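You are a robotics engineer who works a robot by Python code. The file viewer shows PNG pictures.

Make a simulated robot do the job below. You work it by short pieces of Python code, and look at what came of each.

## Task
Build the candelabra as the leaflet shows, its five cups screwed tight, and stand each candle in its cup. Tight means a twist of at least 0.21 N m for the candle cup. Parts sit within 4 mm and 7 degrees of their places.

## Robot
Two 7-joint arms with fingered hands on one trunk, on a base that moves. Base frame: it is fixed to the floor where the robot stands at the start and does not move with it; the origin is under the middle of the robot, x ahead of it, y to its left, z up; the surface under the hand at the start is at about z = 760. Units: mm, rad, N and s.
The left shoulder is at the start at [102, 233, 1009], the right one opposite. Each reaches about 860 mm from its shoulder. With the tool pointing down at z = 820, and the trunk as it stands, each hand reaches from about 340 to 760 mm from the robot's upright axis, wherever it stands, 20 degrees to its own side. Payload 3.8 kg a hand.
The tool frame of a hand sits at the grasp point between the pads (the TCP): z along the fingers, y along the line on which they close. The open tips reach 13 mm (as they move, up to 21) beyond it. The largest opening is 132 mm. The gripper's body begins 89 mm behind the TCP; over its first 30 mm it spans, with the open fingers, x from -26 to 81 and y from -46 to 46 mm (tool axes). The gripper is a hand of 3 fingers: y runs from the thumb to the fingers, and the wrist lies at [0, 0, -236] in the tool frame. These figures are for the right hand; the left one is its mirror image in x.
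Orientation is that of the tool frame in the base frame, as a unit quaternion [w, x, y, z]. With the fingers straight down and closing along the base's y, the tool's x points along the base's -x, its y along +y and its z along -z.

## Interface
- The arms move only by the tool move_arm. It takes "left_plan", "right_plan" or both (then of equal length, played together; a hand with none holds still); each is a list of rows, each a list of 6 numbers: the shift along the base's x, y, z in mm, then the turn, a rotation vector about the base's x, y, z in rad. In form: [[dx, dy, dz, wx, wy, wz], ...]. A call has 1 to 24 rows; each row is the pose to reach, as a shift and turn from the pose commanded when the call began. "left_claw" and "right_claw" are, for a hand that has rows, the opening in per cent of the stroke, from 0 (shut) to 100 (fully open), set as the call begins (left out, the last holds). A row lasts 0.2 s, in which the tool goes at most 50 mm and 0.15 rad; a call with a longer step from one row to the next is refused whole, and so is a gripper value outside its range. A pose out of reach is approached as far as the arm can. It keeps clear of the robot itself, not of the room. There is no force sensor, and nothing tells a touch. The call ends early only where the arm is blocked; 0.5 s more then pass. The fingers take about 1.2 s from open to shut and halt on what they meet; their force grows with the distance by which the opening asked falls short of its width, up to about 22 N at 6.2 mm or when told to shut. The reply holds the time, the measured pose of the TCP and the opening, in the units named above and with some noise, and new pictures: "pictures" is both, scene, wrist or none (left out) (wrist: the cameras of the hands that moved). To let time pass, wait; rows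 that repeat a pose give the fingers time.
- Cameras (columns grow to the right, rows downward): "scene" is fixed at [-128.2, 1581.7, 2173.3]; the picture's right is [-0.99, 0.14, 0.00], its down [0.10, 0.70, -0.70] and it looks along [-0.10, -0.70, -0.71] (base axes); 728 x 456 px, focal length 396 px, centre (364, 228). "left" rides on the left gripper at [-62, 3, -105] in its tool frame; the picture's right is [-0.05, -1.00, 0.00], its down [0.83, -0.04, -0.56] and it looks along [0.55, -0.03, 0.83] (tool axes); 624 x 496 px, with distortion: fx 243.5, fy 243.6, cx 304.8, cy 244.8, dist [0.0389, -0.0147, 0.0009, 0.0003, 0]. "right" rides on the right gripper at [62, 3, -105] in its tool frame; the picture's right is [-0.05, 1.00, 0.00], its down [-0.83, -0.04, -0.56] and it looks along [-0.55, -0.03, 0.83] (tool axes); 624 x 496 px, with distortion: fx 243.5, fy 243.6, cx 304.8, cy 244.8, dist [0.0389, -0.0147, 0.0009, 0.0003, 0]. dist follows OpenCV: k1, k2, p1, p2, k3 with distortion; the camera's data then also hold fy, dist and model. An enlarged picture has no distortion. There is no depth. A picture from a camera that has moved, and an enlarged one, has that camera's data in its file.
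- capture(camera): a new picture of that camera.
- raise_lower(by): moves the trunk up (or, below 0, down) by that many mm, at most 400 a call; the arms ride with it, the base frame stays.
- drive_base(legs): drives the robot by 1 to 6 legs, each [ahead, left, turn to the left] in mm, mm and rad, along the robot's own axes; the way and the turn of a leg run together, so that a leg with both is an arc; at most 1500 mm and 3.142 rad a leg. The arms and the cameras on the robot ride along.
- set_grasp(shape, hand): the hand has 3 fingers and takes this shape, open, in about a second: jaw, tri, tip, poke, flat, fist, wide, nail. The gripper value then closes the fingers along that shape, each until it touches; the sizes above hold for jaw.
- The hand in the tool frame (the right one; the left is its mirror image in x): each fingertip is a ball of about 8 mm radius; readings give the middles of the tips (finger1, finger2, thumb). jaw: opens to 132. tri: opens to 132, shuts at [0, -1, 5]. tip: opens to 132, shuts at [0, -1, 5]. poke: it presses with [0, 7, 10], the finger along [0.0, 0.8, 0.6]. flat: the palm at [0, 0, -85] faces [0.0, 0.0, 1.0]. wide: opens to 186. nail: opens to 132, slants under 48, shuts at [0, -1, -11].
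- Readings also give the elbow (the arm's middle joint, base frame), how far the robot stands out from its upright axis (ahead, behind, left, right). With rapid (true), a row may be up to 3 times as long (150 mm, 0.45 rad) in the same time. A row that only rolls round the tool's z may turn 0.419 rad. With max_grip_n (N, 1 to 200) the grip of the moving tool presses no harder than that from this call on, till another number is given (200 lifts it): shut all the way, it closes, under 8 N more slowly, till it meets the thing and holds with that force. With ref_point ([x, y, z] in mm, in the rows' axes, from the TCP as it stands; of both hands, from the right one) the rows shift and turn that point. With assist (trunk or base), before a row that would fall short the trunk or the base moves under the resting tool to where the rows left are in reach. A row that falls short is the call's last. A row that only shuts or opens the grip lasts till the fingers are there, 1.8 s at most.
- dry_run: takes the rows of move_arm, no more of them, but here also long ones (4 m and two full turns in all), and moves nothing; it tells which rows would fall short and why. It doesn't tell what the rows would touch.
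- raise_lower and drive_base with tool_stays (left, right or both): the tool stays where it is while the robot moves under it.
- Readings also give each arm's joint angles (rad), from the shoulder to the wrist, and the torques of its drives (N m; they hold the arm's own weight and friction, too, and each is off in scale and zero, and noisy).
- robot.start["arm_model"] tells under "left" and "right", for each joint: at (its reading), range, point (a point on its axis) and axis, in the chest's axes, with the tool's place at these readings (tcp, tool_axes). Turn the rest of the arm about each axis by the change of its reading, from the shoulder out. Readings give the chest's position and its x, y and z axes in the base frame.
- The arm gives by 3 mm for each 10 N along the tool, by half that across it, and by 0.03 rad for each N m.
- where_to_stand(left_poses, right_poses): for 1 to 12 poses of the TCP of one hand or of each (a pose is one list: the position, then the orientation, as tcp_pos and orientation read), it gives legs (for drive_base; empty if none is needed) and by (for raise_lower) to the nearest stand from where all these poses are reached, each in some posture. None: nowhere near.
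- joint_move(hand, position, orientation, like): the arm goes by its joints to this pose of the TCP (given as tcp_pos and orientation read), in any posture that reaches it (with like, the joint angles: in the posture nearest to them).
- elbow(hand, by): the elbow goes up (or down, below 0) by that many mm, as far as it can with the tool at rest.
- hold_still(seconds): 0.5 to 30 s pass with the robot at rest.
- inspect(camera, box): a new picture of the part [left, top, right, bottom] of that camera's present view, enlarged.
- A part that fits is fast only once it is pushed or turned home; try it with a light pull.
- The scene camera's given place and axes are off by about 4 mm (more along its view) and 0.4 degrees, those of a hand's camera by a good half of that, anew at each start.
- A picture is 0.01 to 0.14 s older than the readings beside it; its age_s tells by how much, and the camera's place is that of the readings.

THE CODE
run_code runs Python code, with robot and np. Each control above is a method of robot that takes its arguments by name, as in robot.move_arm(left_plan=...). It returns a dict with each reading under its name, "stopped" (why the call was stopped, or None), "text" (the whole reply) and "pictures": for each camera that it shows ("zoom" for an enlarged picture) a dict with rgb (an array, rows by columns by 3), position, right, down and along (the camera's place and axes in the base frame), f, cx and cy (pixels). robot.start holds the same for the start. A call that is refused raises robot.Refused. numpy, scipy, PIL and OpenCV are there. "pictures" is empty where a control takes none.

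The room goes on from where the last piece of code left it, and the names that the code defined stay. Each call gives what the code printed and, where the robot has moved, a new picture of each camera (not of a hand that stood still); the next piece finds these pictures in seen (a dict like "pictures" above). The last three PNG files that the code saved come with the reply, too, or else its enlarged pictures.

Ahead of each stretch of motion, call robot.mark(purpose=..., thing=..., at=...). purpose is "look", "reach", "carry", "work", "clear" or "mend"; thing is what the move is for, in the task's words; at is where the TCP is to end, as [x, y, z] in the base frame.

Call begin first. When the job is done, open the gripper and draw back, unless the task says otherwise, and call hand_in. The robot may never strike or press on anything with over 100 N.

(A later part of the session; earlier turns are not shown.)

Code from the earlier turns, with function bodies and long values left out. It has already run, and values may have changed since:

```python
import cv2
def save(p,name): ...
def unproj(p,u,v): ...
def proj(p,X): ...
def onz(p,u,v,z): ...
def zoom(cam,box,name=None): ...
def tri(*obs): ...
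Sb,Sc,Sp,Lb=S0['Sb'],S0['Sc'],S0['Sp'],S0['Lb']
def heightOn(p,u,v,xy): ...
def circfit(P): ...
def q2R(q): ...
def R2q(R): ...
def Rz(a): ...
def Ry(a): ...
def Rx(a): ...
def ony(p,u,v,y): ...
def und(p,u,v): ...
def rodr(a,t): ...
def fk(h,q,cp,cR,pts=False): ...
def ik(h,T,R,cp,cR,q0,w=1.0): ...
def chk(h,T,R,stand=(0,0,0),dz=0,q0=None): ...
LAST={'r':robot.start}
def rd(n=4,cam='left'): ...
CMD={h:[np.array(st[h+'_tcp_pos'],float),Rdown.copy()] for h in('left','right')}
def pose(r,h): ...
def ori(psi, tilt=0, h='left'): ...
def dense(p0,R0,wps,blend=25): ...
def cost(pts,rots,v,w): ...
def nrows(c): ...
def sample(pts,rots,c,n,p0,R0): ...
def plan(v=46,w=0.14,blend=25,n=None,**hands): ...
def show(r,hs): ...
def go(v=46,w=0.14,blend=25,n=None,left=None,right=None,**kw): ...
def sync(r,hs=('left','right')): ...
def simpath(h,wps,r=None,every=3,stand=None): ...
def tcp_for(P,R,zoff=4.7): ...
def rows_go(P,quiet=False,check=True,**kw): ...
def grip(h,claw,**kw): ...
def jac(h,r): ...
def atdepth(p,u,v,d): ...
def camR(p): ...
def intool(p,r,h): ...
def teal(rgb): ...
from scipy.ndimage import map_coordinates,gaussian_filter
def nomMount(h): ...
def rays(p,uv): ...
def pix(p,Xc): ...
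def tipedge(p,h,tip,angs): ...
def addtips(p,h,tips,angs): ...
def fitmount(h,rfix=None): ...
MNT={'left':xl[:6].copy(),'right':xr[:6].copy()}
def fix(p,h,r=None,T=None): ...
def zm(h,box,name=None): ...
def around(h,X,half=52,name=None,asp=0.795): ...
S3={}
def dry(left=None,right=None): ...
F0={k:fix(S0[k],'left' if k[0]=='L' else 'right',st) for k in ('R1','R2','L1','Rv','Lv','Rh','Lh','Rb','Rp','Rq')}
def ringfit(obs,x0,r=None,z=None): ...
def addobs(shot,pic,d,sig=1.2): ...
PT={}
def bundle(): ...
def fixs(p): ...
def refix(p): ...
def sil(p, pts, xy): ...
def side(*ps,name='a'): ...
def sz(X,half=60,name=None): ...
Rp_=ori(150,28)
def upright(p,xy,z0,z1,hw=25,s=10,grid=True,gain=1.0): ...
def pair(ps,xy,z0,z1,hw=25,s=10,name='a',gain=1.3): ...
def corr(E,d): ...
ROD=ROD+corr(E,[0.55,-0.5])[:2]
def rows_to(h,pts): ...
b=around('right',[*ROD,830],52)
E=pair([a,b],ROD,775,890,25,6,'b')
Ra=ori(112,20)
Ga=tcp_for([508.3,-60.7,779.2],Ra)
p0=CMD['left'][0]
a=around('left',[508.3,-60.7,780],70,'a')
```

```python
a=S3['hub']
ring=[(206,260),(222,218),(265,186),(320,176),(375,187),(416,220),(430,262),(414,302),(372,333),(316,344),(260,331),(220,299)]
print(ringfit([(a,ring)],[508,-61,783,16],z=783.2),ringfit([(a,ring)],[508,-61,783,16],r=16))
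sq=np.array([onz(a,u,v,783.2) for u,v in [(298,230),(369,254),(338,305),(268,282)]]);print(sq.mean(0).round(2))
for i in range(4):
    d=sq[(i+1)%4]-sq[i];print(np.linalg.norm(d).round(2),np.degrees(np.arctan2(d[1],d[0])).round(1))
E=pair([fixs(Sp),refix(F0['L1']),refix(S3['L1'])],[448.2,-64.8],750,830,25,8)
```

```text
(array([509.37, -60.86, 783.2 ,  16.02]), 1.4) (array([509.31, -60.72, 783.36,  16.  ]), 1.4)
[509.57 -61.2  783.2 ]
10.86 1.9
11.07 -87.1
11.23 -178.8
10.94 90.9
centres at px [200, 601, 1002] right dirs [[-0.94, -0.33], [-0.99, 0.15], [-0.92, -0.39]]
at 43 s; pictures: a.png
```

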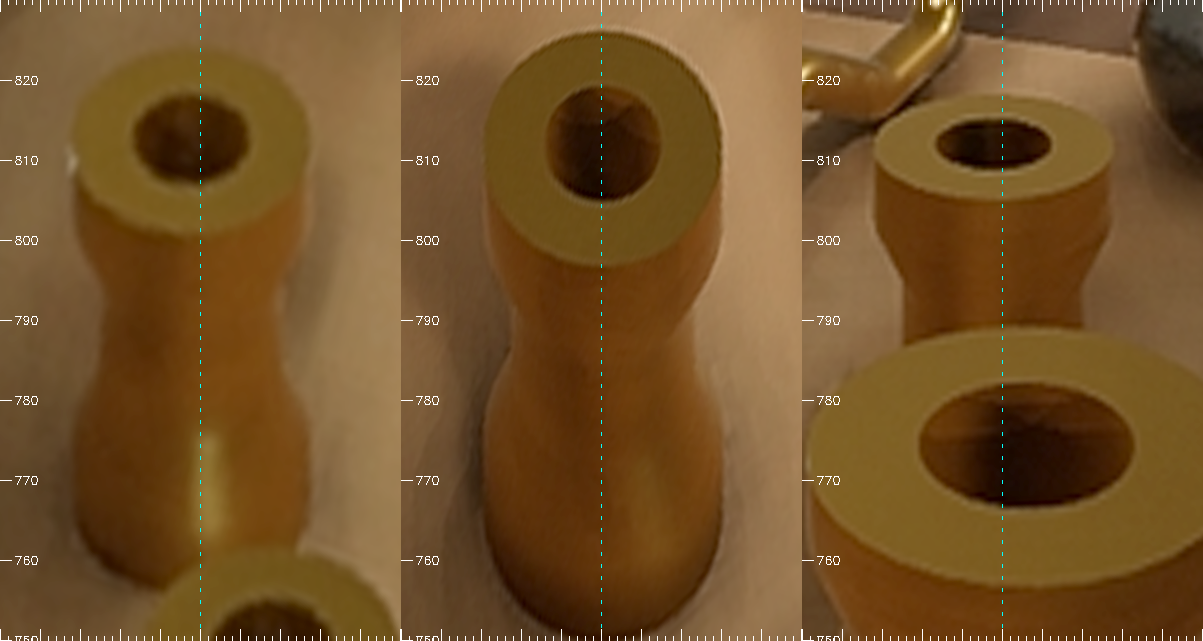

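```python
def both(left=None,right=None,lagL=0,lagR=0,vL=46,vR=46,**kw):
    P={}
    for h,wp,lag,v in (('left',left,lagL,vL),('right',right,lagR,vR)):
        if wp is not None: P[h]=[[0.]*6]*lag+plan(v=v,**{h:wp})[h]
    N=max(len(x) for x in P.values())
    for h in P: P[h]=P[h]+[P[h][-1]]*(N-len(P[h]))
    return rows_go(P,**kw)
Rs_=ori(68,0,'right');Gs=tcp_for([448.6,-64.8,806.8],Rs_)
robot.mark(purpose='reach',thing='spool',at=Gs.tolist())
r=both(left=[([510,-20,850],None),([505,85,875],None)],right=[([455,-120,960],None),(Gs+[0,-6,70],Rs_),(Gs+[0,0,35],Rs_)],right_claw=42)
a=around('right',[448.2,-64.8,800],70,'a');print(a['T']-CMD['right'][0])
b=around('left',[448.2,-64.8,810],70)
E=pair([a,b],[448.2,-64.8],760,850,30,7,'b')
```

```text
left tcp [504.6  84.7 874.2] err [-0.4 -0.3 -0.8] rot err [-0.001 -0.002 -0.001] w 58.6 
  tips [[-11.5, 37.1, 5.1], [12.8, 37.1, 5.9], [0.1, -37.6, 3.8]] 
  q [2.185, 1.119, -1.852, 1.925, -1.346, 0.803, 1.538] tq [16.33, 3.26, 6.21, -2.12, 0.06, -0.27, -0.04]
right tcp [450.1 -64.1 847.3] err [1.5 0.7 0.8] rot err [ 0.003  0.002 -0.003] w 49.7 
  tips [[12.0, 31.7, 5.3], [-12.1, 31.0, 4.7], [0.0, -34.4, 4.6]] 
  q [2.014, 0.888, -1.581, 1.904, 1.658, -1.297, -1.33] tq [15.2, 4.47, 5.74, -0.17, -0.02, 0.08, -0.01]
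t 44.6 stopped None chest [31.8, -0.2, 1103.4] base [-0.5, -2.5, 0.004]
[0.22302874 0.39637244 1.03712583]
centres at px [210, 631] right dirs [[0.92, -0.4], [-1.0, 0.08]]
at 45 s; pictures: scene, right, left, a.png, b.png
```

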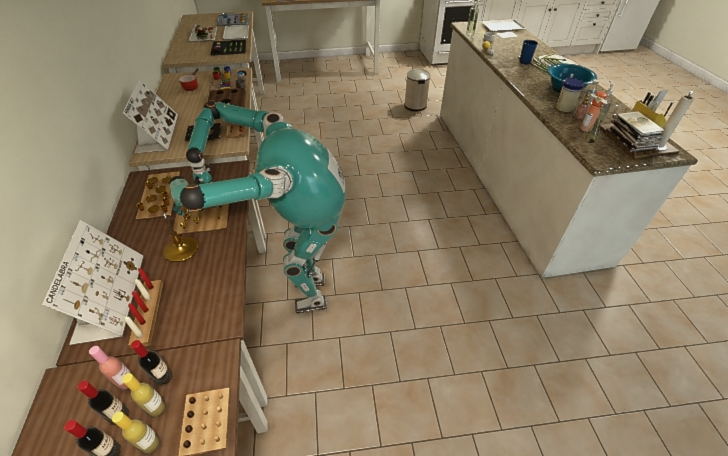

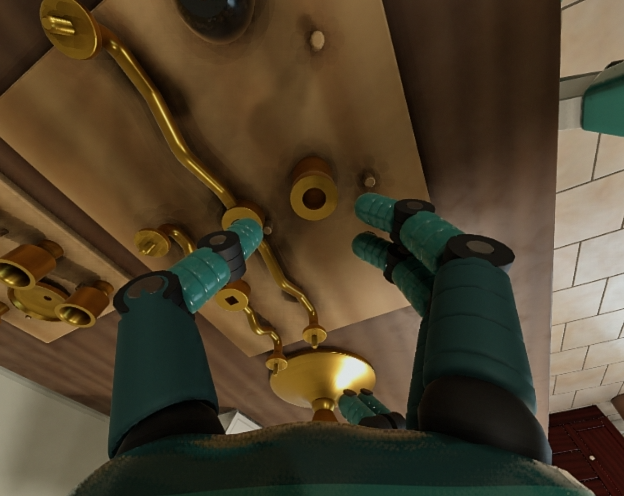

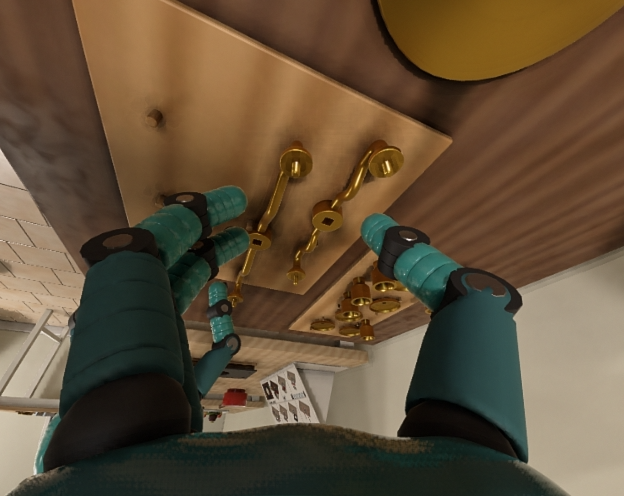

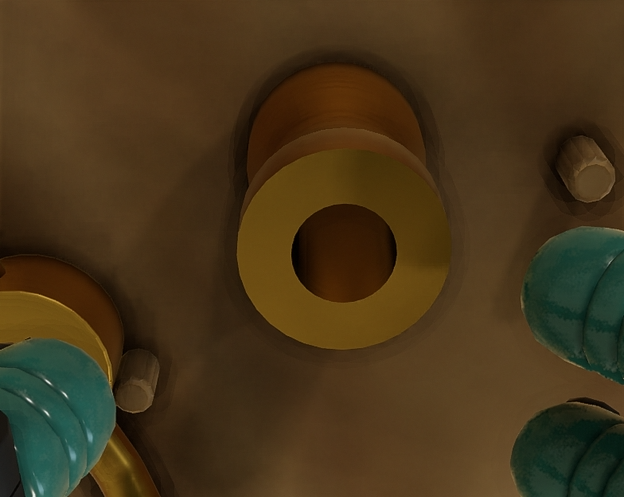

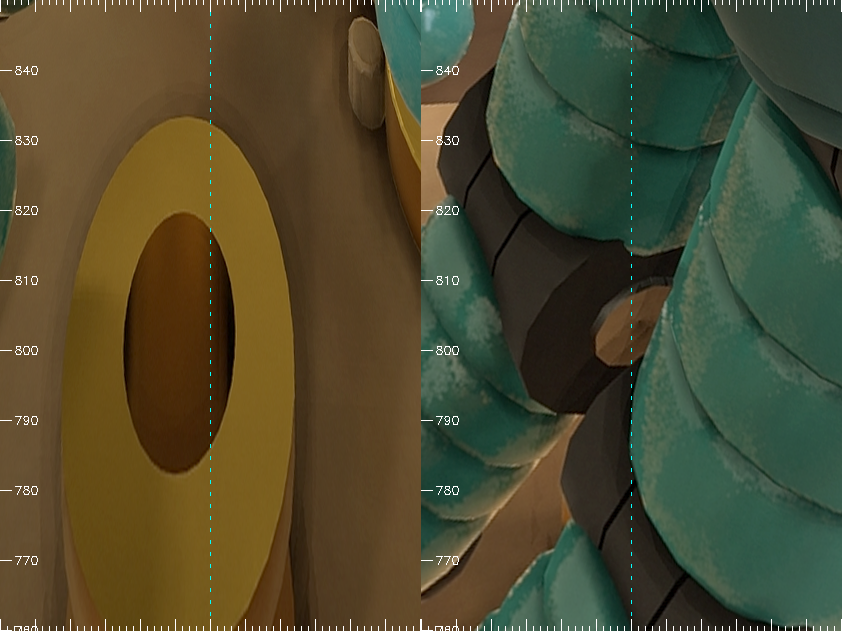

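```python
def edgering(p,c,r,z,search=1.5,n=48,arc=None,normal=None):
    """edge points near the projected horizontal circle"""
    img=gaussian_filter(p['rgb'].astype(float),(1,1,0));pts=[]
    for t in np.linspace(0,2*np.pi,n,endpoint=False):
        s=np.linspace(r-search,r+search,61);uv=proj(p,np.c_[c[0]+s*np.cos(t),c[1]+s*np.sin(t),np.full(61,z)])
        if uv.min()<1 or uv[:,0].max()>img.shape[1]-2 or uv[:,1].max()>img.shape[0]-2: continue
        v=np.stack([map_coordinates(img[...,k],[uv[:,1],uv[:,0]],order=1) for k in range(3)],1)
        g=np.linalg.norm(np.gradient(v,axis=0),axis=1);i=np.argmax(g[2:-2])+2;pts.append(uv[i])
    return np.array(pts)
ring=[(237,255),(252,198),(295,160),(344,149),(400,163),(438,200),(451,252),(438,300),(398,337),(344,350),(290,337),(250,300)]
f1=ringfit([(a,ring)],[445,-65,812,15],z=812.1);print(f1,ringfit([(a,ring)],[445,-65,812,15],r=15))
Gs=tcp_for([*f1[0][:2],806.8],Rs_)-[0.3,0.4,0.8]
r=go(right=[(Gs+[0,0,18],None),(Gs,None)],v=20)
s0=zm('right',[230,170,390,300])
r=grip('right',0)
s1=zm('right',[230,170,390,300]);side(s0,s1)
```

```text
(array([442.91, -66.46, 812.1 ,  15.25]), 1.5) (array([442.58, -67.41, 814.42,  15.  ]), 1.5)
right tcp [443.4 -66.8 811.8] err [0.8 0.1 1.1] rot err [ 0.003  0.002 -0.003] w 55.0 
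  tips [[12.5, 34.7, 4.8], [-11.7, 34.4, 5.0], [0.4, -36.9, 4.2]] 
  q [1.953, 0.867, -1.611, 1.915, 1.58, -1.251, -1.299] tq [15.59, 4.68, 5.04, -0.11, -0.03, 0.09, -0.02]
t 45.7 stopped None chest [31.9, -0.1, 1103.4] base [-0.5, -2.5, 0.004]
right tcp [443.5 -67.1 811.9] err [ 0.9 -0.2  1.2] rot err [ 0.003  0.002 -0.003] w 21.7 
  tips [[12.6, 18.0, 5.4], [-12.1, 14.6, 5.1], [-0.2, -21.3, 3.3]] 
  q [1.953, 0.869, -1.611, 1.915, 1.58, -1.251, -1.299] tq [15.17, 3.94, 5.7, -0.54, 0.08, 0.01, 0.01]
t 47.6 stopped None chest [32.0, -0.2, 1103.4] base [-0.5, -2.5, 0.004]
at 48 s; pictures: scene, right, a.png
```

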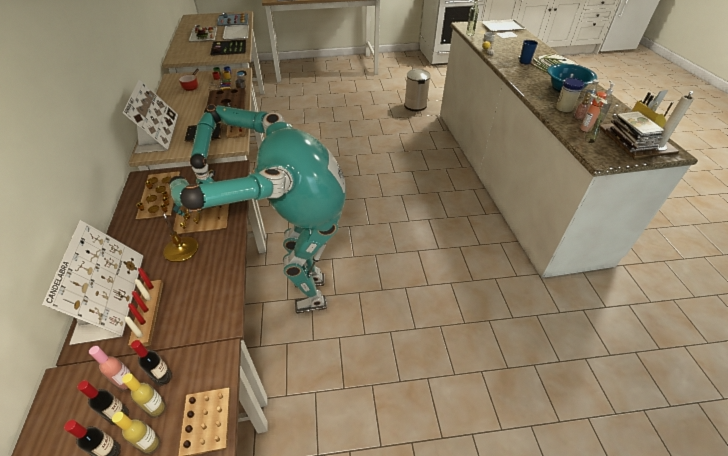

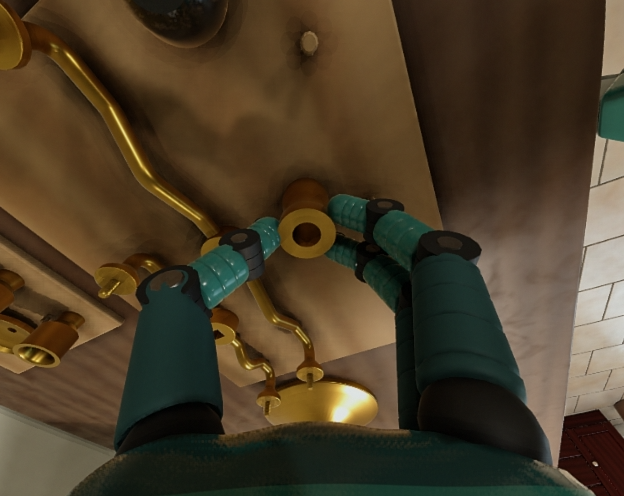

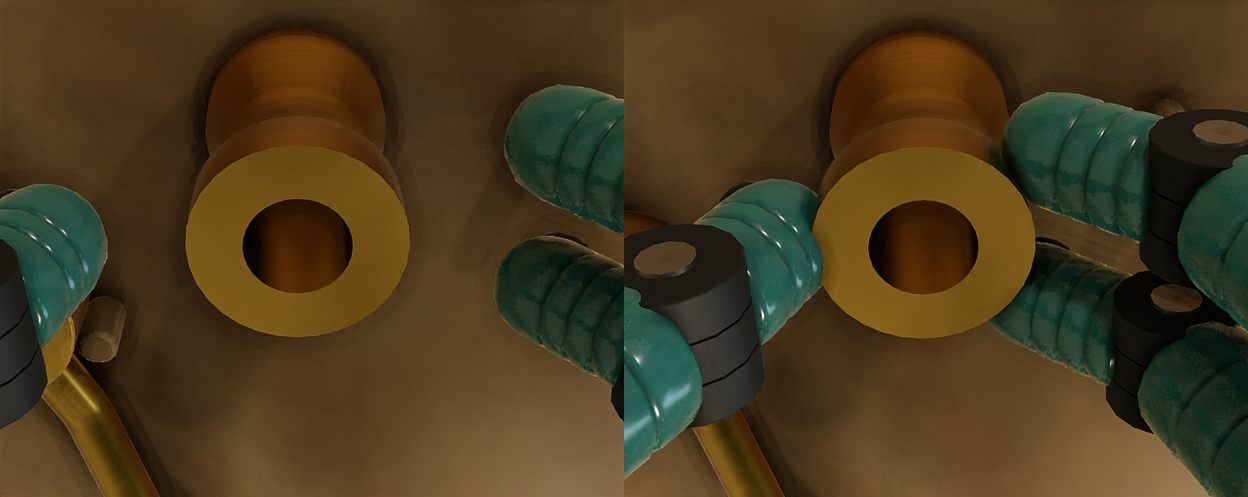

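```python
def toolpic(p):
    return fix(p['raw'],p['h'],T=(np.zeros(3),np.eye(3)))
addtips(s0['raw'],'right',[[12.5,34.7,4.8],[-11.7,34.4,5.0],[0.4,-36.9,4.2]],[(110,270),(110,260),(-90,50)])
print(circfit([[12.6,18.0],[-12.1,14.6],[-0.2,-21.3]]))
tp=toolpic(s1)
e=edgering(tp,[2,-1],15,-0.5,2.5,24);print(ringfit([(tp,[(191,243),(215,180),(260,153),(300,147),(350,157),(392,192),(411,244),(395,293),(355,327),(300,338),(245,325),(205,290)])],[2,0,0,15],r=15))
xr2=fitmount('right',7.9);print(MNT['right'])
robot.mark(purpose='carry',thing='spool',at=[466,-160,1140])
Ra=ori(112,20);Ga=tcp_for([509.4,-60.9,779.0],Ra)
p0=CMD['right'][0]
r=go(right=[(p0+[0,0,30],None),([452,-130,960],None),([466,-160,1140],None)])
robot.mark(purpose='reach',thing='long arm',at=Ga.tolist())
r=go(left=[([504,-25,845],None),(Ga-Ra[:,2]*28,Ra)],left_claw=38)
a=around('left',[509.4,-60.9,780],70,'a');S3['hub2']=a
```

```text
(array([ 2.6, -0.5]), np.float64(21.0), np.float64(0.0))
(array([ 0.31, -0.36, -1.22, 15.  ]), 2.2)
right [ 4.9747 -3.8355 -4.3131 -0.0013  0.0117 -0.0031  8.    ] [0.4648 0.5144 0.401  0.0038 0.0033 0.0016 0.5   ]
   24 [ 0.27  0.5   0.24 -0.06 -0.41 -0.64]
   15 [0.19 0.62 0.66 0.72]
   24 [ 0.99  0.93  0.96  0.69  0.22 -0.27]
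   22 [ 0.48 -0.11  0.28 -0.29 -0.51 -0.73]
   25 [-0.7  -0.55 -0.79 -0.85 -0.51 -0.65 -0.69]
   24 [-0.11 -0.15 -0.3  -0.41 -0.33  0.54]
[ 4.29616545 -1.08432119 -3.91803439 -0.00088396 -0.00107813 -0.00227983]
right tcp [ 465.1 -159.1 1141.2] err [-0.9  0.9  1.2] rot err [ 0.003  0.002 -0.003] w 20.9 
  tips [[11.9, 17.0, 5.3], [-11.7, 13.9, 4.6], [0.3, -20.4, 3.3]] 
  q [2.445, 1.161, -1.372, 1.613, 2.103, -1.857, -1.688] tq [14.59, 0.9, 5.83, -2.98, 0.05, -0.15, 0.1]
t 50.0 stopped None chest [33.7, -0.5, 1100.2] base [-0.5, -2.5, 0.004]
left tcp [505.8 -51.8 810.1] err [ 0.6 -1.3  0.4] rot err [-0.001  0.001 -0.003] w 49.7 
  tips [[-11.4, 32.5, 4.4], [11.8, 32.2, 5.5], [0.2, -34.0, 4.0]] 
  q [2.169, 0.686, -1.869, 1.703, -1.461, 0.716, 1.817] tq [18.37, 4.63, 5.77, -2.09, -0.12, -0.28, 0.05]
t 51.4 stopped None chest [35.1, 0.2, 1097.1] base [-0.5, -2.5, 0.004]
at 51 s; pictures: scene, right, left, a.png
```

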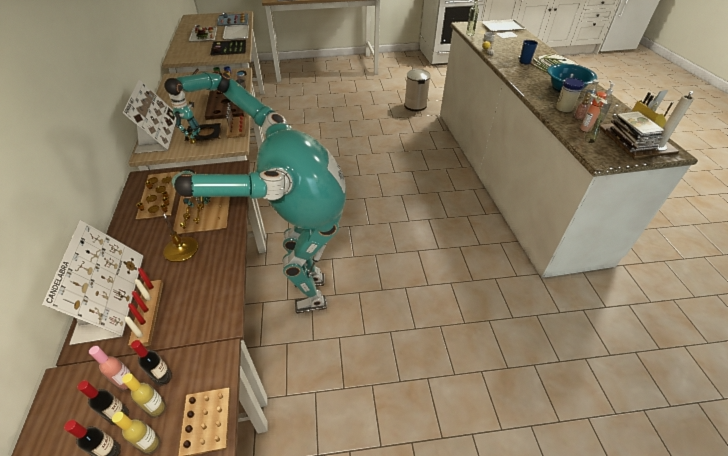

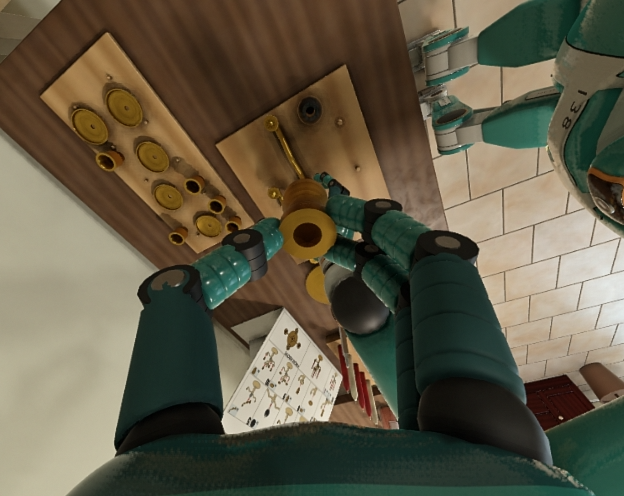

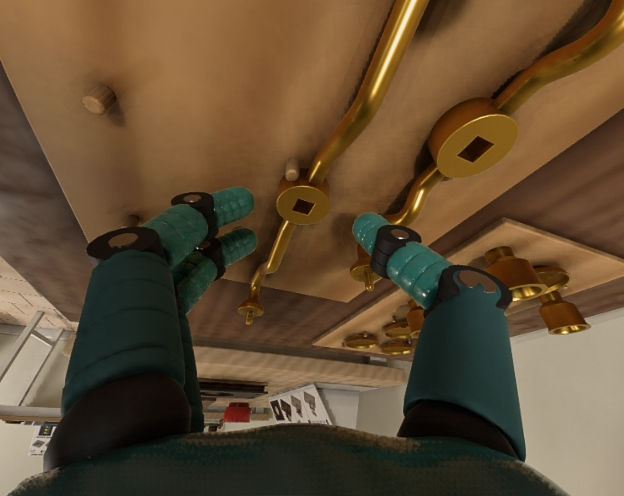

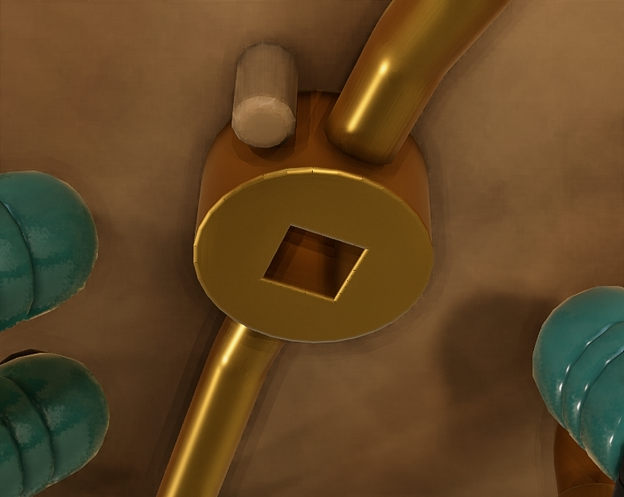

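```python
ring=[(194,255),(210,212),(255,179),(314,167),(375,179),(418,214),(433,258),(416,302),(372,331),(312,342),(250,329),(208,297)]
f1=ringfit([(a,ring)],[509,-61,783,16],z=783.2);print(f1,ringfit([(a,ring)],[508,-61,783,16],r=16))
dl=a['T']-CMD['left'][0];print(dl)
Ga=tcp_for([*f1[0][:2],779.2],Ra)-dl*0.8+[-0.3,0.7,0]
r=go(left=[(Ga,Ra)],v=14)
h0=zm('left',[200,130,410,300])
r=grip('left',0)
h1=zm('left',[200,130,410,300]);side(h0,h1)
```

```text
(array([509.27, -60.5 , 783.2 ,  16.16]), 2.2) (array([508.85, -59.53, 784.25,  16.  ]), 2.2)
[ 0.58581802 -0.78551696 -0.10751141]
left tcp [507.3 -58.  785. ] err [-0.6 -0.3  1.3] rot err [-0.006  0.001 -0.004] w 50.2 
  tips [[-11.6, 33.4, 3.6], [11.8, 32.2, 5.5], [0.2, -34.0, 4.0]] 
  q [2.126, 0.642, -1.88, 1.656, -1.491, 0.689, 1.82] tq [15.97, 3.88, 4.97, -2.56, -0.13, -0.07, -0.1]
t 52.4 stopped None chest [34.7, -1.0, 1096.5] base [-0.5, -2.5, 0.004]
left tcp [507.9 -59.6 785.7] err [ 0.  -1.9  2. ] rot err [-0.006  0.001 -0.002] w 27.3 
  tips [[-11.9, 20.3, 2.6], [12.3, 19.0, 5.4], [-0.1, -20.8, 3.7]] 
  q [2.124, 0.641, -1.88, 1.655, -1.494, 0.686, 1.822] tq [16.93, 3.36, 4.41, -1.41, 0.04, 0.34, -0.01]
t 54.1 stopped None chest [35.2, -1.3, 1096.3] base [-0.4, -2.5, 0.004]
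at 54 s; pictures: scene, left, a.png
```

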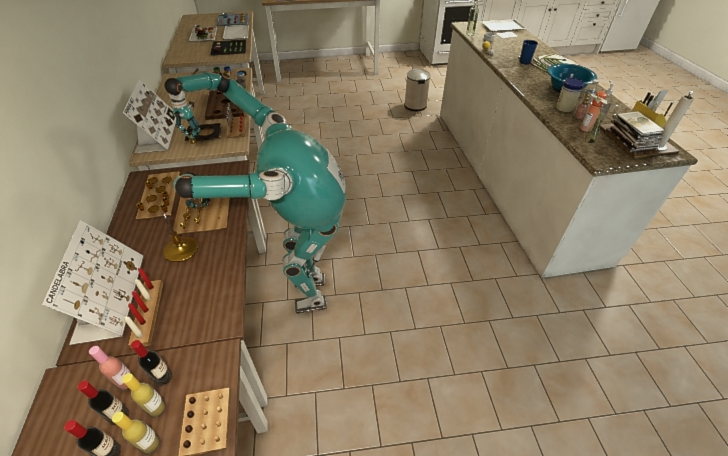

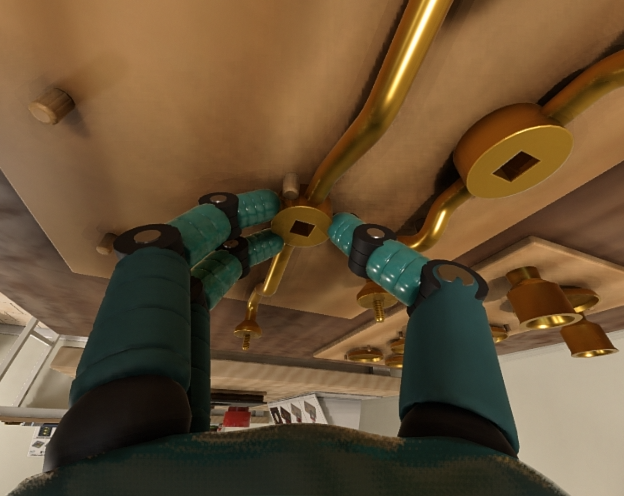

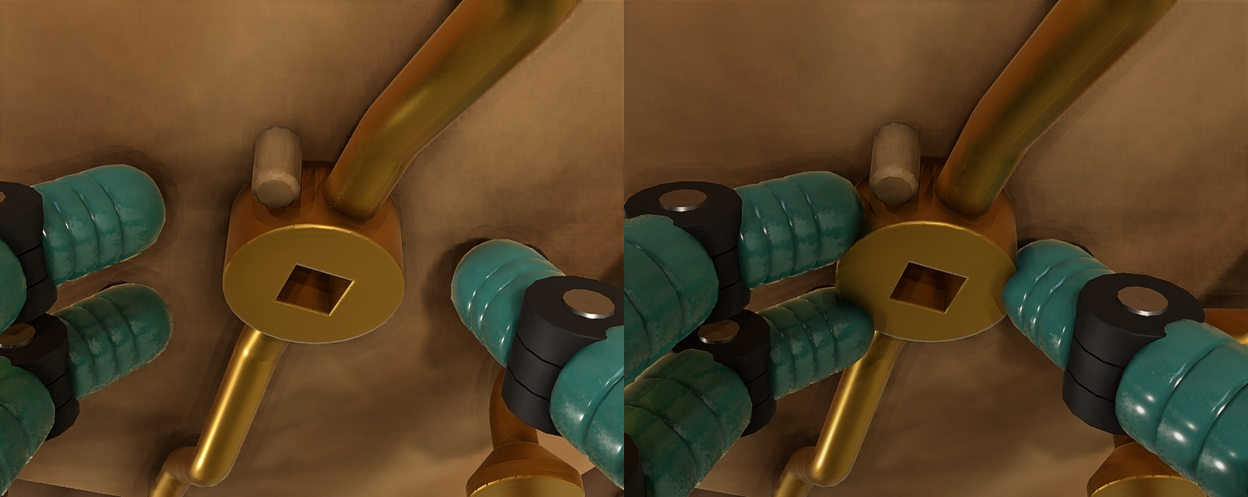

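```python
robot.mark(purpose='carry',thing='long arm',at=[554,225,884])
h1w=zm('left',[200,0,470,380])
r=go(left=[(CMD['left'][0]+[0,0,30],None)],v=10)
h2=zm('left',[200,130,410,300]);side(h1,h2)
h2w=zm('left',[200,0,470,380]);side(h1w,h2w,name='b')
```

```text
left tcp [507.6 -57.5 814.9] err [-0.3  0.2  1.2] rot err [-0.001  0.001 -0.003] w 23.9 
  tips [[-11.8, 22.0, 4.0], [12.0, 14.7, 5.0], [-1.1, -18.3, 3.0]] 
  q [2.176, 0.668, -1.868, 1.682, -1.443, 0.717, 1.808] tq [20.1, 5.24, 7.59, -3.05, 0.01, -0.39, -0.07]
t 55.4 stopped None chest [35.0, -0.6, 1097.9] base [-0.5, -2.5, 0.004]
at 55 s; pictures: scene, left, a.png, b.png
```

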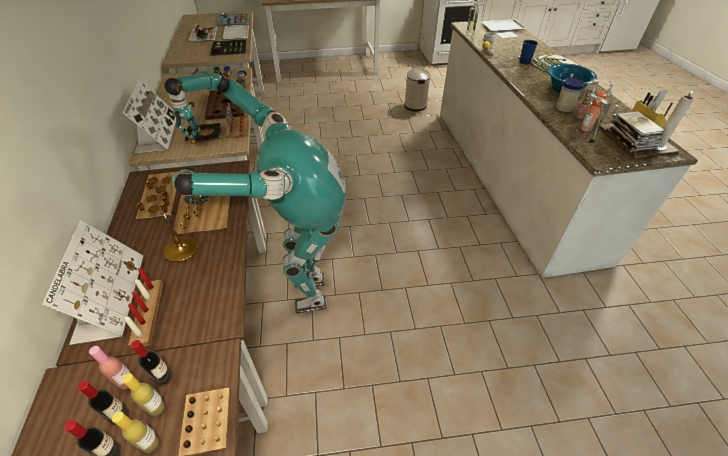

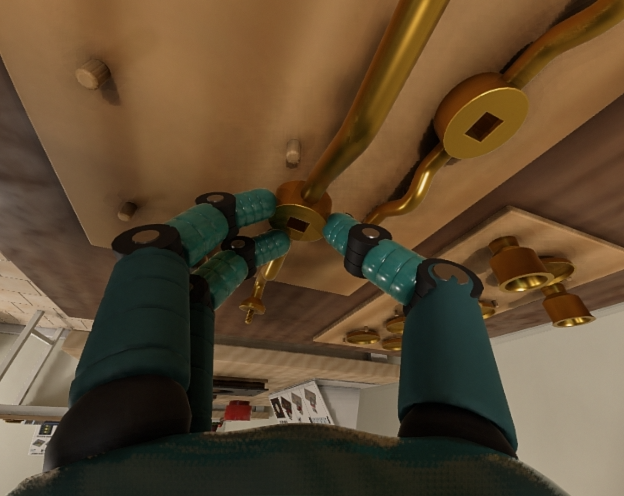

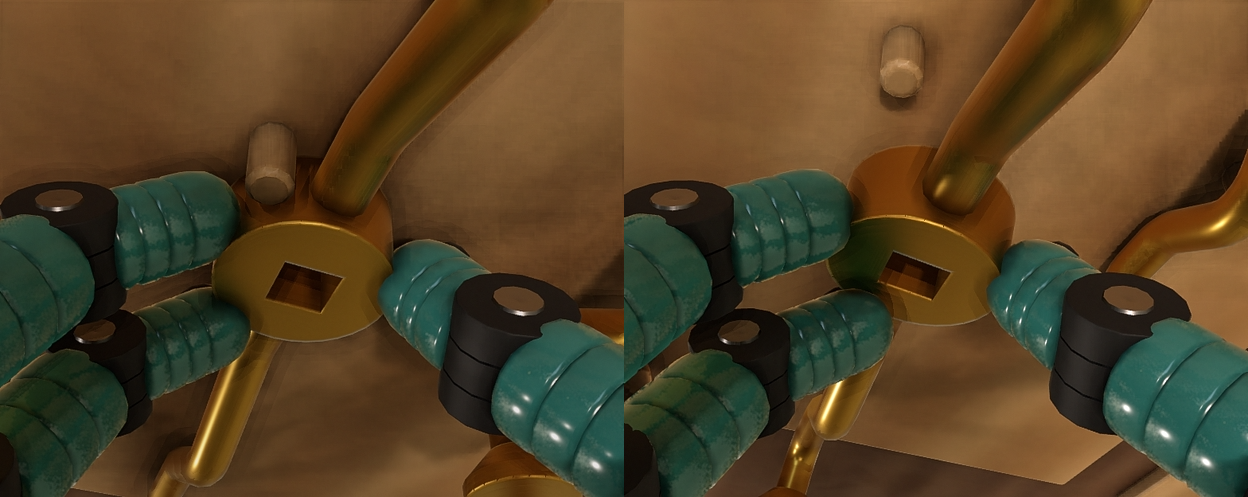

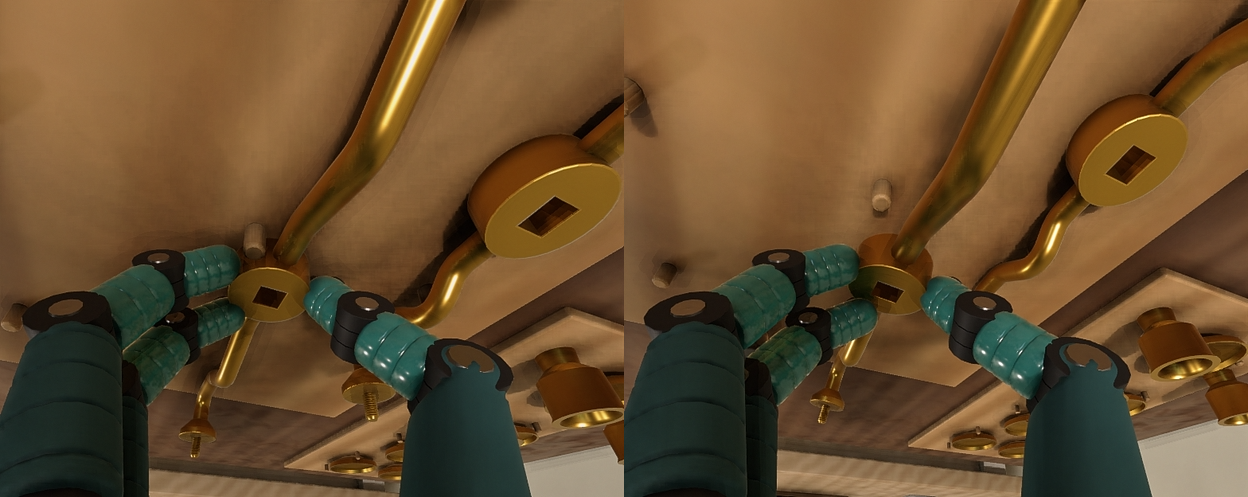

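```python
robot.mark(purpose='mend',thing='long arm',at=[516,-62,785])
p0=CMD['left'][0].copy()
r=go(left=[(p0+[8,-2,-8],None),(p0+[8,-2,-27.5],None)],v=8,blend=3)
r=grip('left',38)
a=zm('left',[200,130,410,300],'a');b=zm('left',[200,0,470,380],'b')
```

```text
left tcp [515.4 -60.1 791.2] err [-0.5 -0.4  5. ] rot err [-0.01  -0.001 -0.003] w 23.9 
  tips [[-12.5, 20.7, 4.4], [12.0, 14.7, 5.0], [0.2, -18.5, 2.7]] 
  q [2.124, 0.639, -1.873, 1.627, -1.461, 0.689, 1.782] tq [15.46, 2.96, 4.96, -1.72, -0.02, 0.02, -0.13]
t 56.7 stopped None chest [34.6, 0.1, 1099.6] base [-0.5, -2.5, 0.004]
left tcp [516.  -60.6 788.2] err [ 0.1 -0.9  2. ] rot err [-0.003  0.002 -0.002] w 50.7 
  tips [[-11.7, 32.2, 4.7], [11.5, 33.9, 5.0], [0.5, -33.5, 4.6]] 
  q [2.121, 0.632, -1.878, 1.62, -1.463, 0.693, 1.784] tq [17.74, 3.94, 5.54, -2.15, 0.17, -0.09, -0.16]
t 58.1 stopped None chest [34.2, 0.9, 1096.8] base [-0.5, -2.5, 0.004]
at 58 s; pictures: scene, left, a.png, b.png
```

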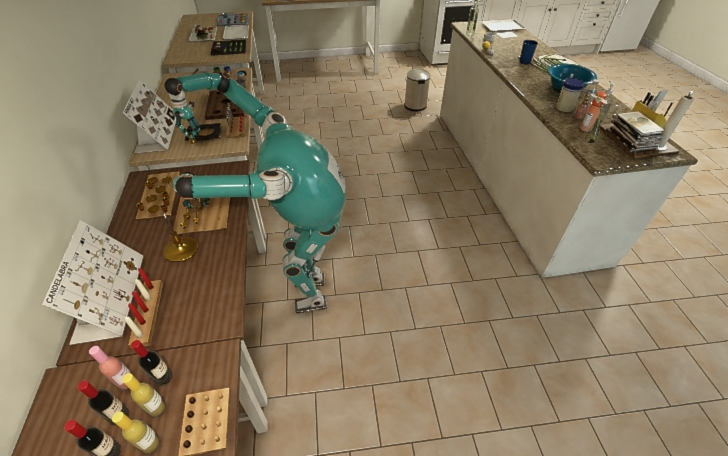

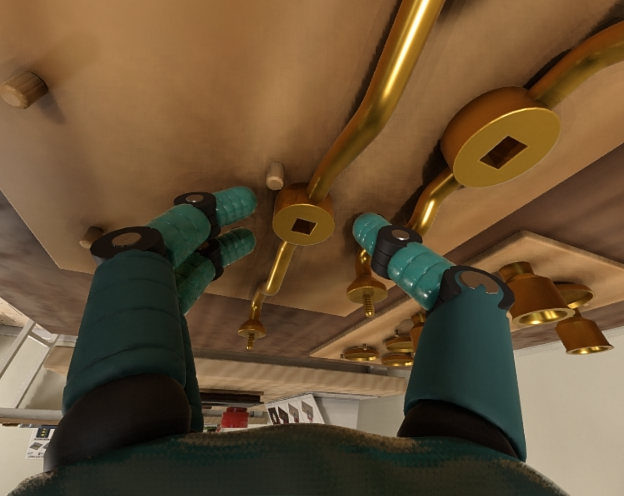

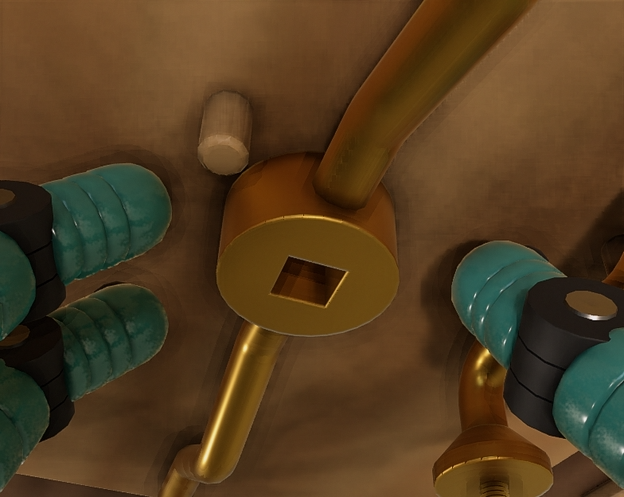

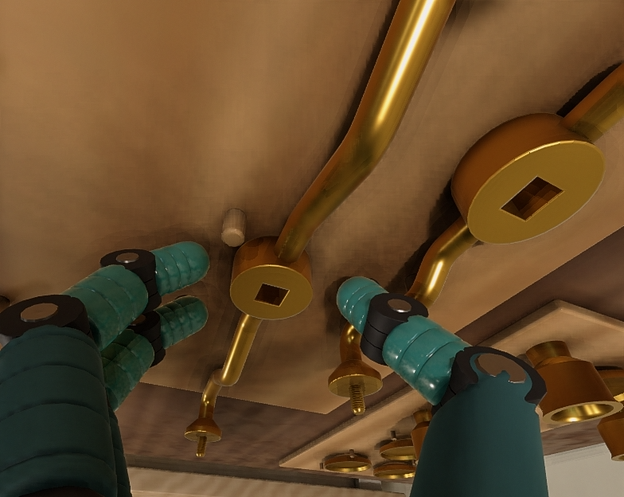

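```python
def onx(p,u,v,x):
    d=unproj(p,u,v); t=(x-p['position'][0])/d[0]
    return (p['position']+t*d).round(1)
tp=toolpic(a)
print('w50 thumb distal knuckle',[onx(tp,590,304,x) for x in(-9,-11)])
f=fix(robot.capture(camera='left')['pictures']['left'],'left',T=(np.zeros(3),np.eye(3)))
def onx_full(f,u,v,x):
    d=camR(f)@rays(f,[u,v])[0];t=(x-f['position'][0])/d[0];return (f['position']+t*d).round(1)
print('thumb mid',[onx_full(f,483,283,x) for x in(-10,-12)],'f1 distal',[onx_full(f,196,198,x) for x in(-21,-23)],'f1 mid',[onx_full(f,122,240,x) for x in(-22,-24)])
tp1=toolpic(h1);print('w27 thumb distal',onx(tp1,518,300,-10),'f1',onx(tp1,58,200,-22))
# side profile of the short arm from the earlier low picture
def plane_view(p,o,e,u0,u1,z0,z1,s=6):
    U,Z=np.meshgrid(np.arange(u0*s,u1*s+1)/s,z1-np.arange(0,int((z1-z0)*s)+1)/s)
    X=np.stack([o[0]+e[0]*U,o[1]+e[1]*U,Z],-1);uv=proj(p,X.reshape(-1,3)).reshape(*U.shape,2).astype(np.float32)
    im=cv2.remap(p['rgb'],uv[...,0],uv[...,1],cv2.INTER_CUBIC);im=(255*(im/255.)**(1/1.3)).astype(np.uint8)
    for u in range(int(np.ceil(u0/10))*10,int(u1),10):
        x=int((u-u0)*s);im[::4,x]=255;cv2.putText(im,str(u),(x+2,12),0,0.35,(255,255,255),1)
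    for zz in range(int(np.ceil(z0/10))*10,int(z1),10):
        y=int((z1-zz)*s);im[y,::4]=255;cv2.putText(im,str(zz),(2,y-2),0,0.35,(255,255,255),1)
    return im
e=np.array([-0.04,0.999])
save(np.vstack([plane_view(refix(S3['arm']),PT['shorthub'],e,-100,110,755,825),plane_view(refix(S3['L1']),PT['shorthub'],e,-100,110,755,825)]),'a.png')
ring=[(217,272),(230,240),(265,220),(305,215),(352,224),(386,248),(399,280),(385,312),(350,331),(308,336),(262,327),(229,303)]
f1=ringfit([(a,ring)],[516,-61,783,16],z=783.2);print(f1)
sq=np.array([onz(a,u,v,783.2) for u,v in [(289,256),(349,270),(328,308),(269,294)]]);print(sq.mean(0).round(2),onz(b,202,453,813.6))
```

```text
w50 thumb distal knuckle [array([ -9. , -41.9, -14.9]), array([-11. , -40.2, -18.3])]
thumb mid [array([-10. , -58.6, -45.8]), array([-12. , -56.3, -48.1])] f1 distal [array([-21. ,  44.2, -13.7]), array([-23. ,  42.2, -18.1])] f1 mid [array([-22. ,  52.3, -47.1]), array([-24. ,  49.9, -50. ])]
w27 thumb distal [-10.  -30.5 -16.4] f1 [-22.   34.8 -15.5]
(array([516.42, -61.7 , 783.2 ,  16.28]), 1.8)
[516.69 -61.84 783.2 ] [ 526.7847512  -190.93313587  813.6       ]
at 58 s; pictures: a.png
```

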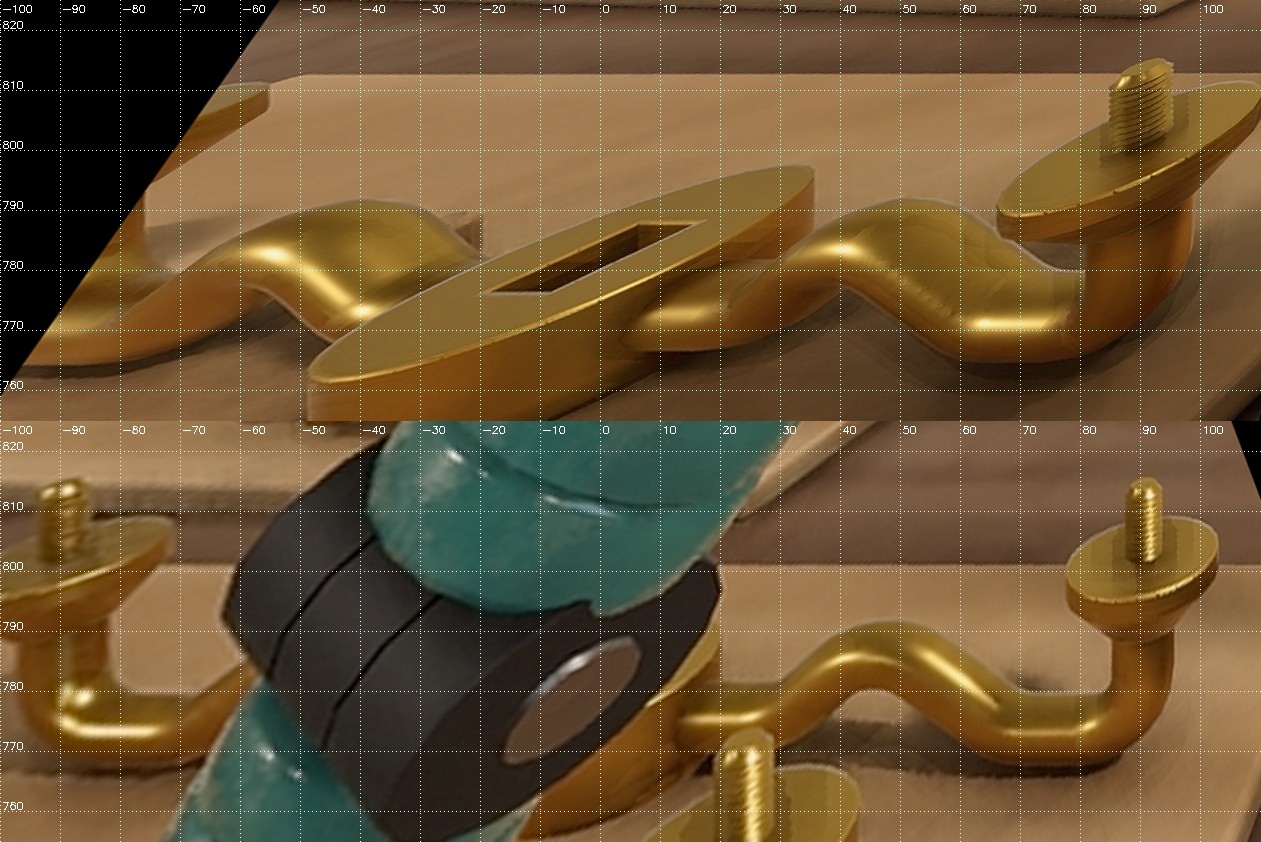

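```python
Ra=ori(117,0);dl=a['T']-CMD['left'][0];print(dl)
hub=np.array([516.5,-61.7]);Ga=tcp_for([*hub,777.0],Ra)-dl*0.7
robot.mark(purpose='mend',thing='long arm',at=Ga.tolist())
r=go(left=[(Ga+[0,0,4],Ra),(Ga,Ra)],left_claw=32,v=10,w=0.12,blend=4)
h0=zm('left',[200,130,410,300]);print(h0['T'])
r=grip('left',0)
h1=zm('left',[200,130,410,300]);side(h0,h1)
```

```text
[-0.28979205 -0.13421718  1.25501077]
left tcp [515.3 -61.8 782.4] err [-1.4 -0.2  1.6] rot err [-0.004 -0.002 -0.   ] w 43.2 
  tips [[-10.9, 29.0, 5.0], [12.3, 30.4, 4.8], [0.3, -30.9, 4.0]] 
  q [2.149, 0.387, -1.864, 1.278, -1.229, 1.094, 1.696] tq [18.96, 4.82, 5.23, -2.56, -0.15, -0.03, 0.01]
t 59.6 stopped None chest [34.1, 1.0, 1096.8] base [-0.5, -2.5, 0.004]
[515.91914978 -61.50404616 781.33417522]
left tcp [514.8 -61.3 782.6] err [-1.9  0.3  1.8] rot err [-0.006 -0.001 -0.002] w 25.1 
  tips [[-12.2, 23.4, 5.3], [11.7, 22.5, 4.5], [-0.3, -21.8, 4.5]] 
  q [2.149, 0.391, -1.864, 1.281, -1.229, 1.093, 1.698] tq [18.43, 4.06, 4.39, -2.74, -0.18, 0.11, -0.01]
t 60.5 stopped None chest [33.9, 0.9, 1096.9] base [-0.5, -2.5, 0.004]
at 60 s; pictures: scene, left, a.png
```

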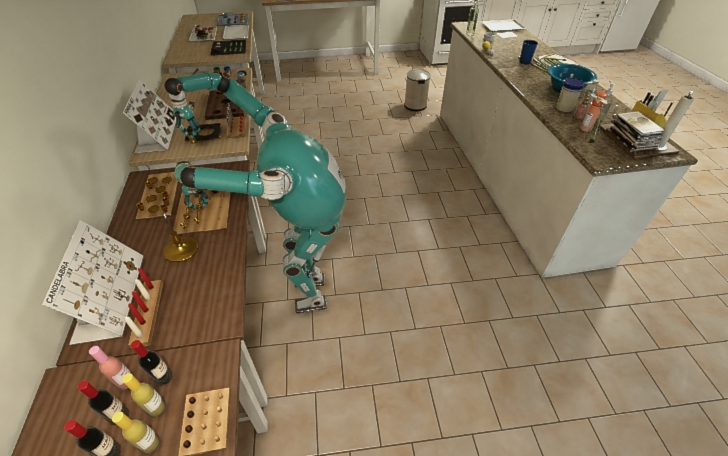

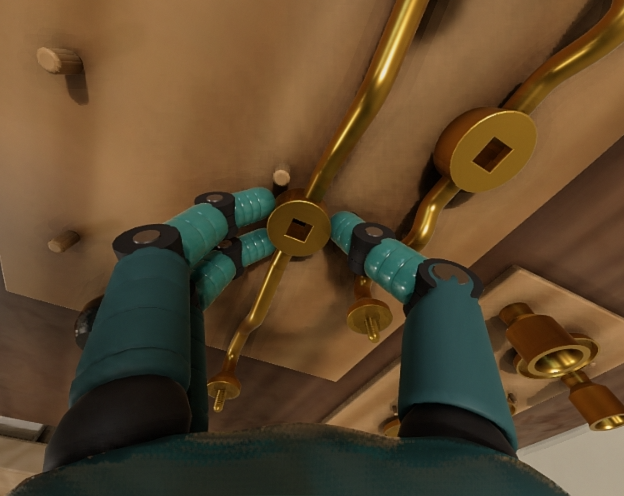

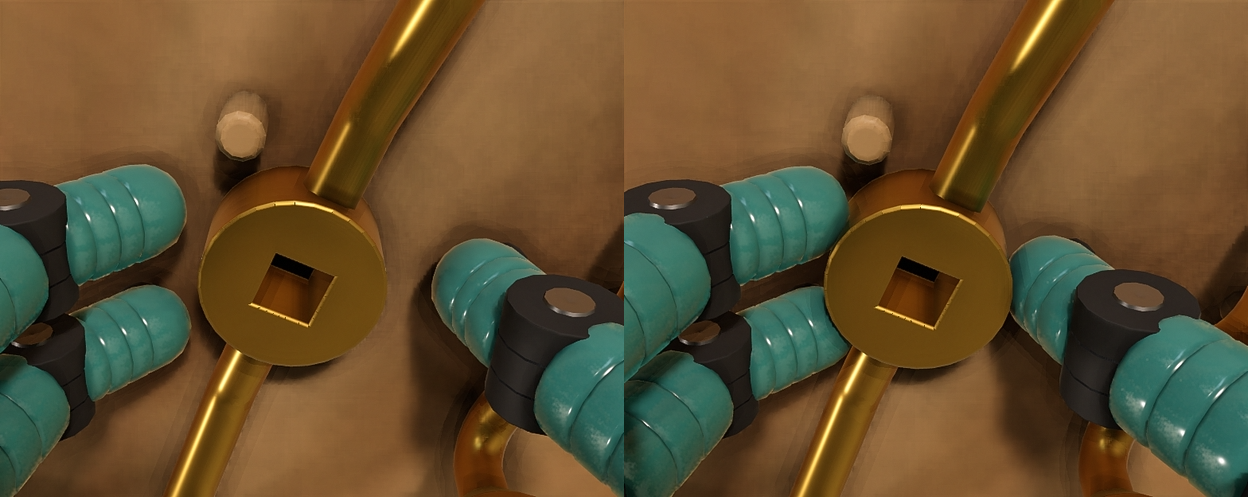

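```python
print('peg',onz(h0,241,136,778.3),onz(a,222,153,778.3),PT['peg3'],'hub',onz(h0,293,290,783.2))
h1w=zm('left',[180,0,470,430])
robot.mark(purpose='carry',thing='long arm',at=[556,224,900])
r=go(left=[(CMD['left'][0]+[0,0,30],None)],v=12)
h2=zm('left',[200,130,410,300]);side(h1,h2)
h2w=zm('left',[180,0,470,430]);side(h1w,h2w,name='b')
```

```text
peg [493.92836224 -43.65452221 778.3       ] [494.18383745 -44.8671146  778.3       ] [493.9517001  -45.78686297 778.25655727] hub [512.99185792 -61.22239995 783.2       ]
left tcp [517.1 -61.3 812. ] err [0.4 0.3 1.2] rot err [-0.005 -0.004 -0.002] w 24.6 
  tips [[-12.3, 22.4, 5.1], [11.7, 19.7, 5.2], [0.9, -17.7, 3.1]] 
  q [2.194, 0.419, -1.84, 1.307, -1.206, 1.133, 1.698] tq [20.28, 4.82, 6.23, -3.49, 0.05, 0.16, -0.06]
t 61.8 stopped None chest [34.3, 0.8, 1096.8] base [-0.5, -2.5, 0.004]
at 62 s; pictures: scene, left, a.png, b.png
```

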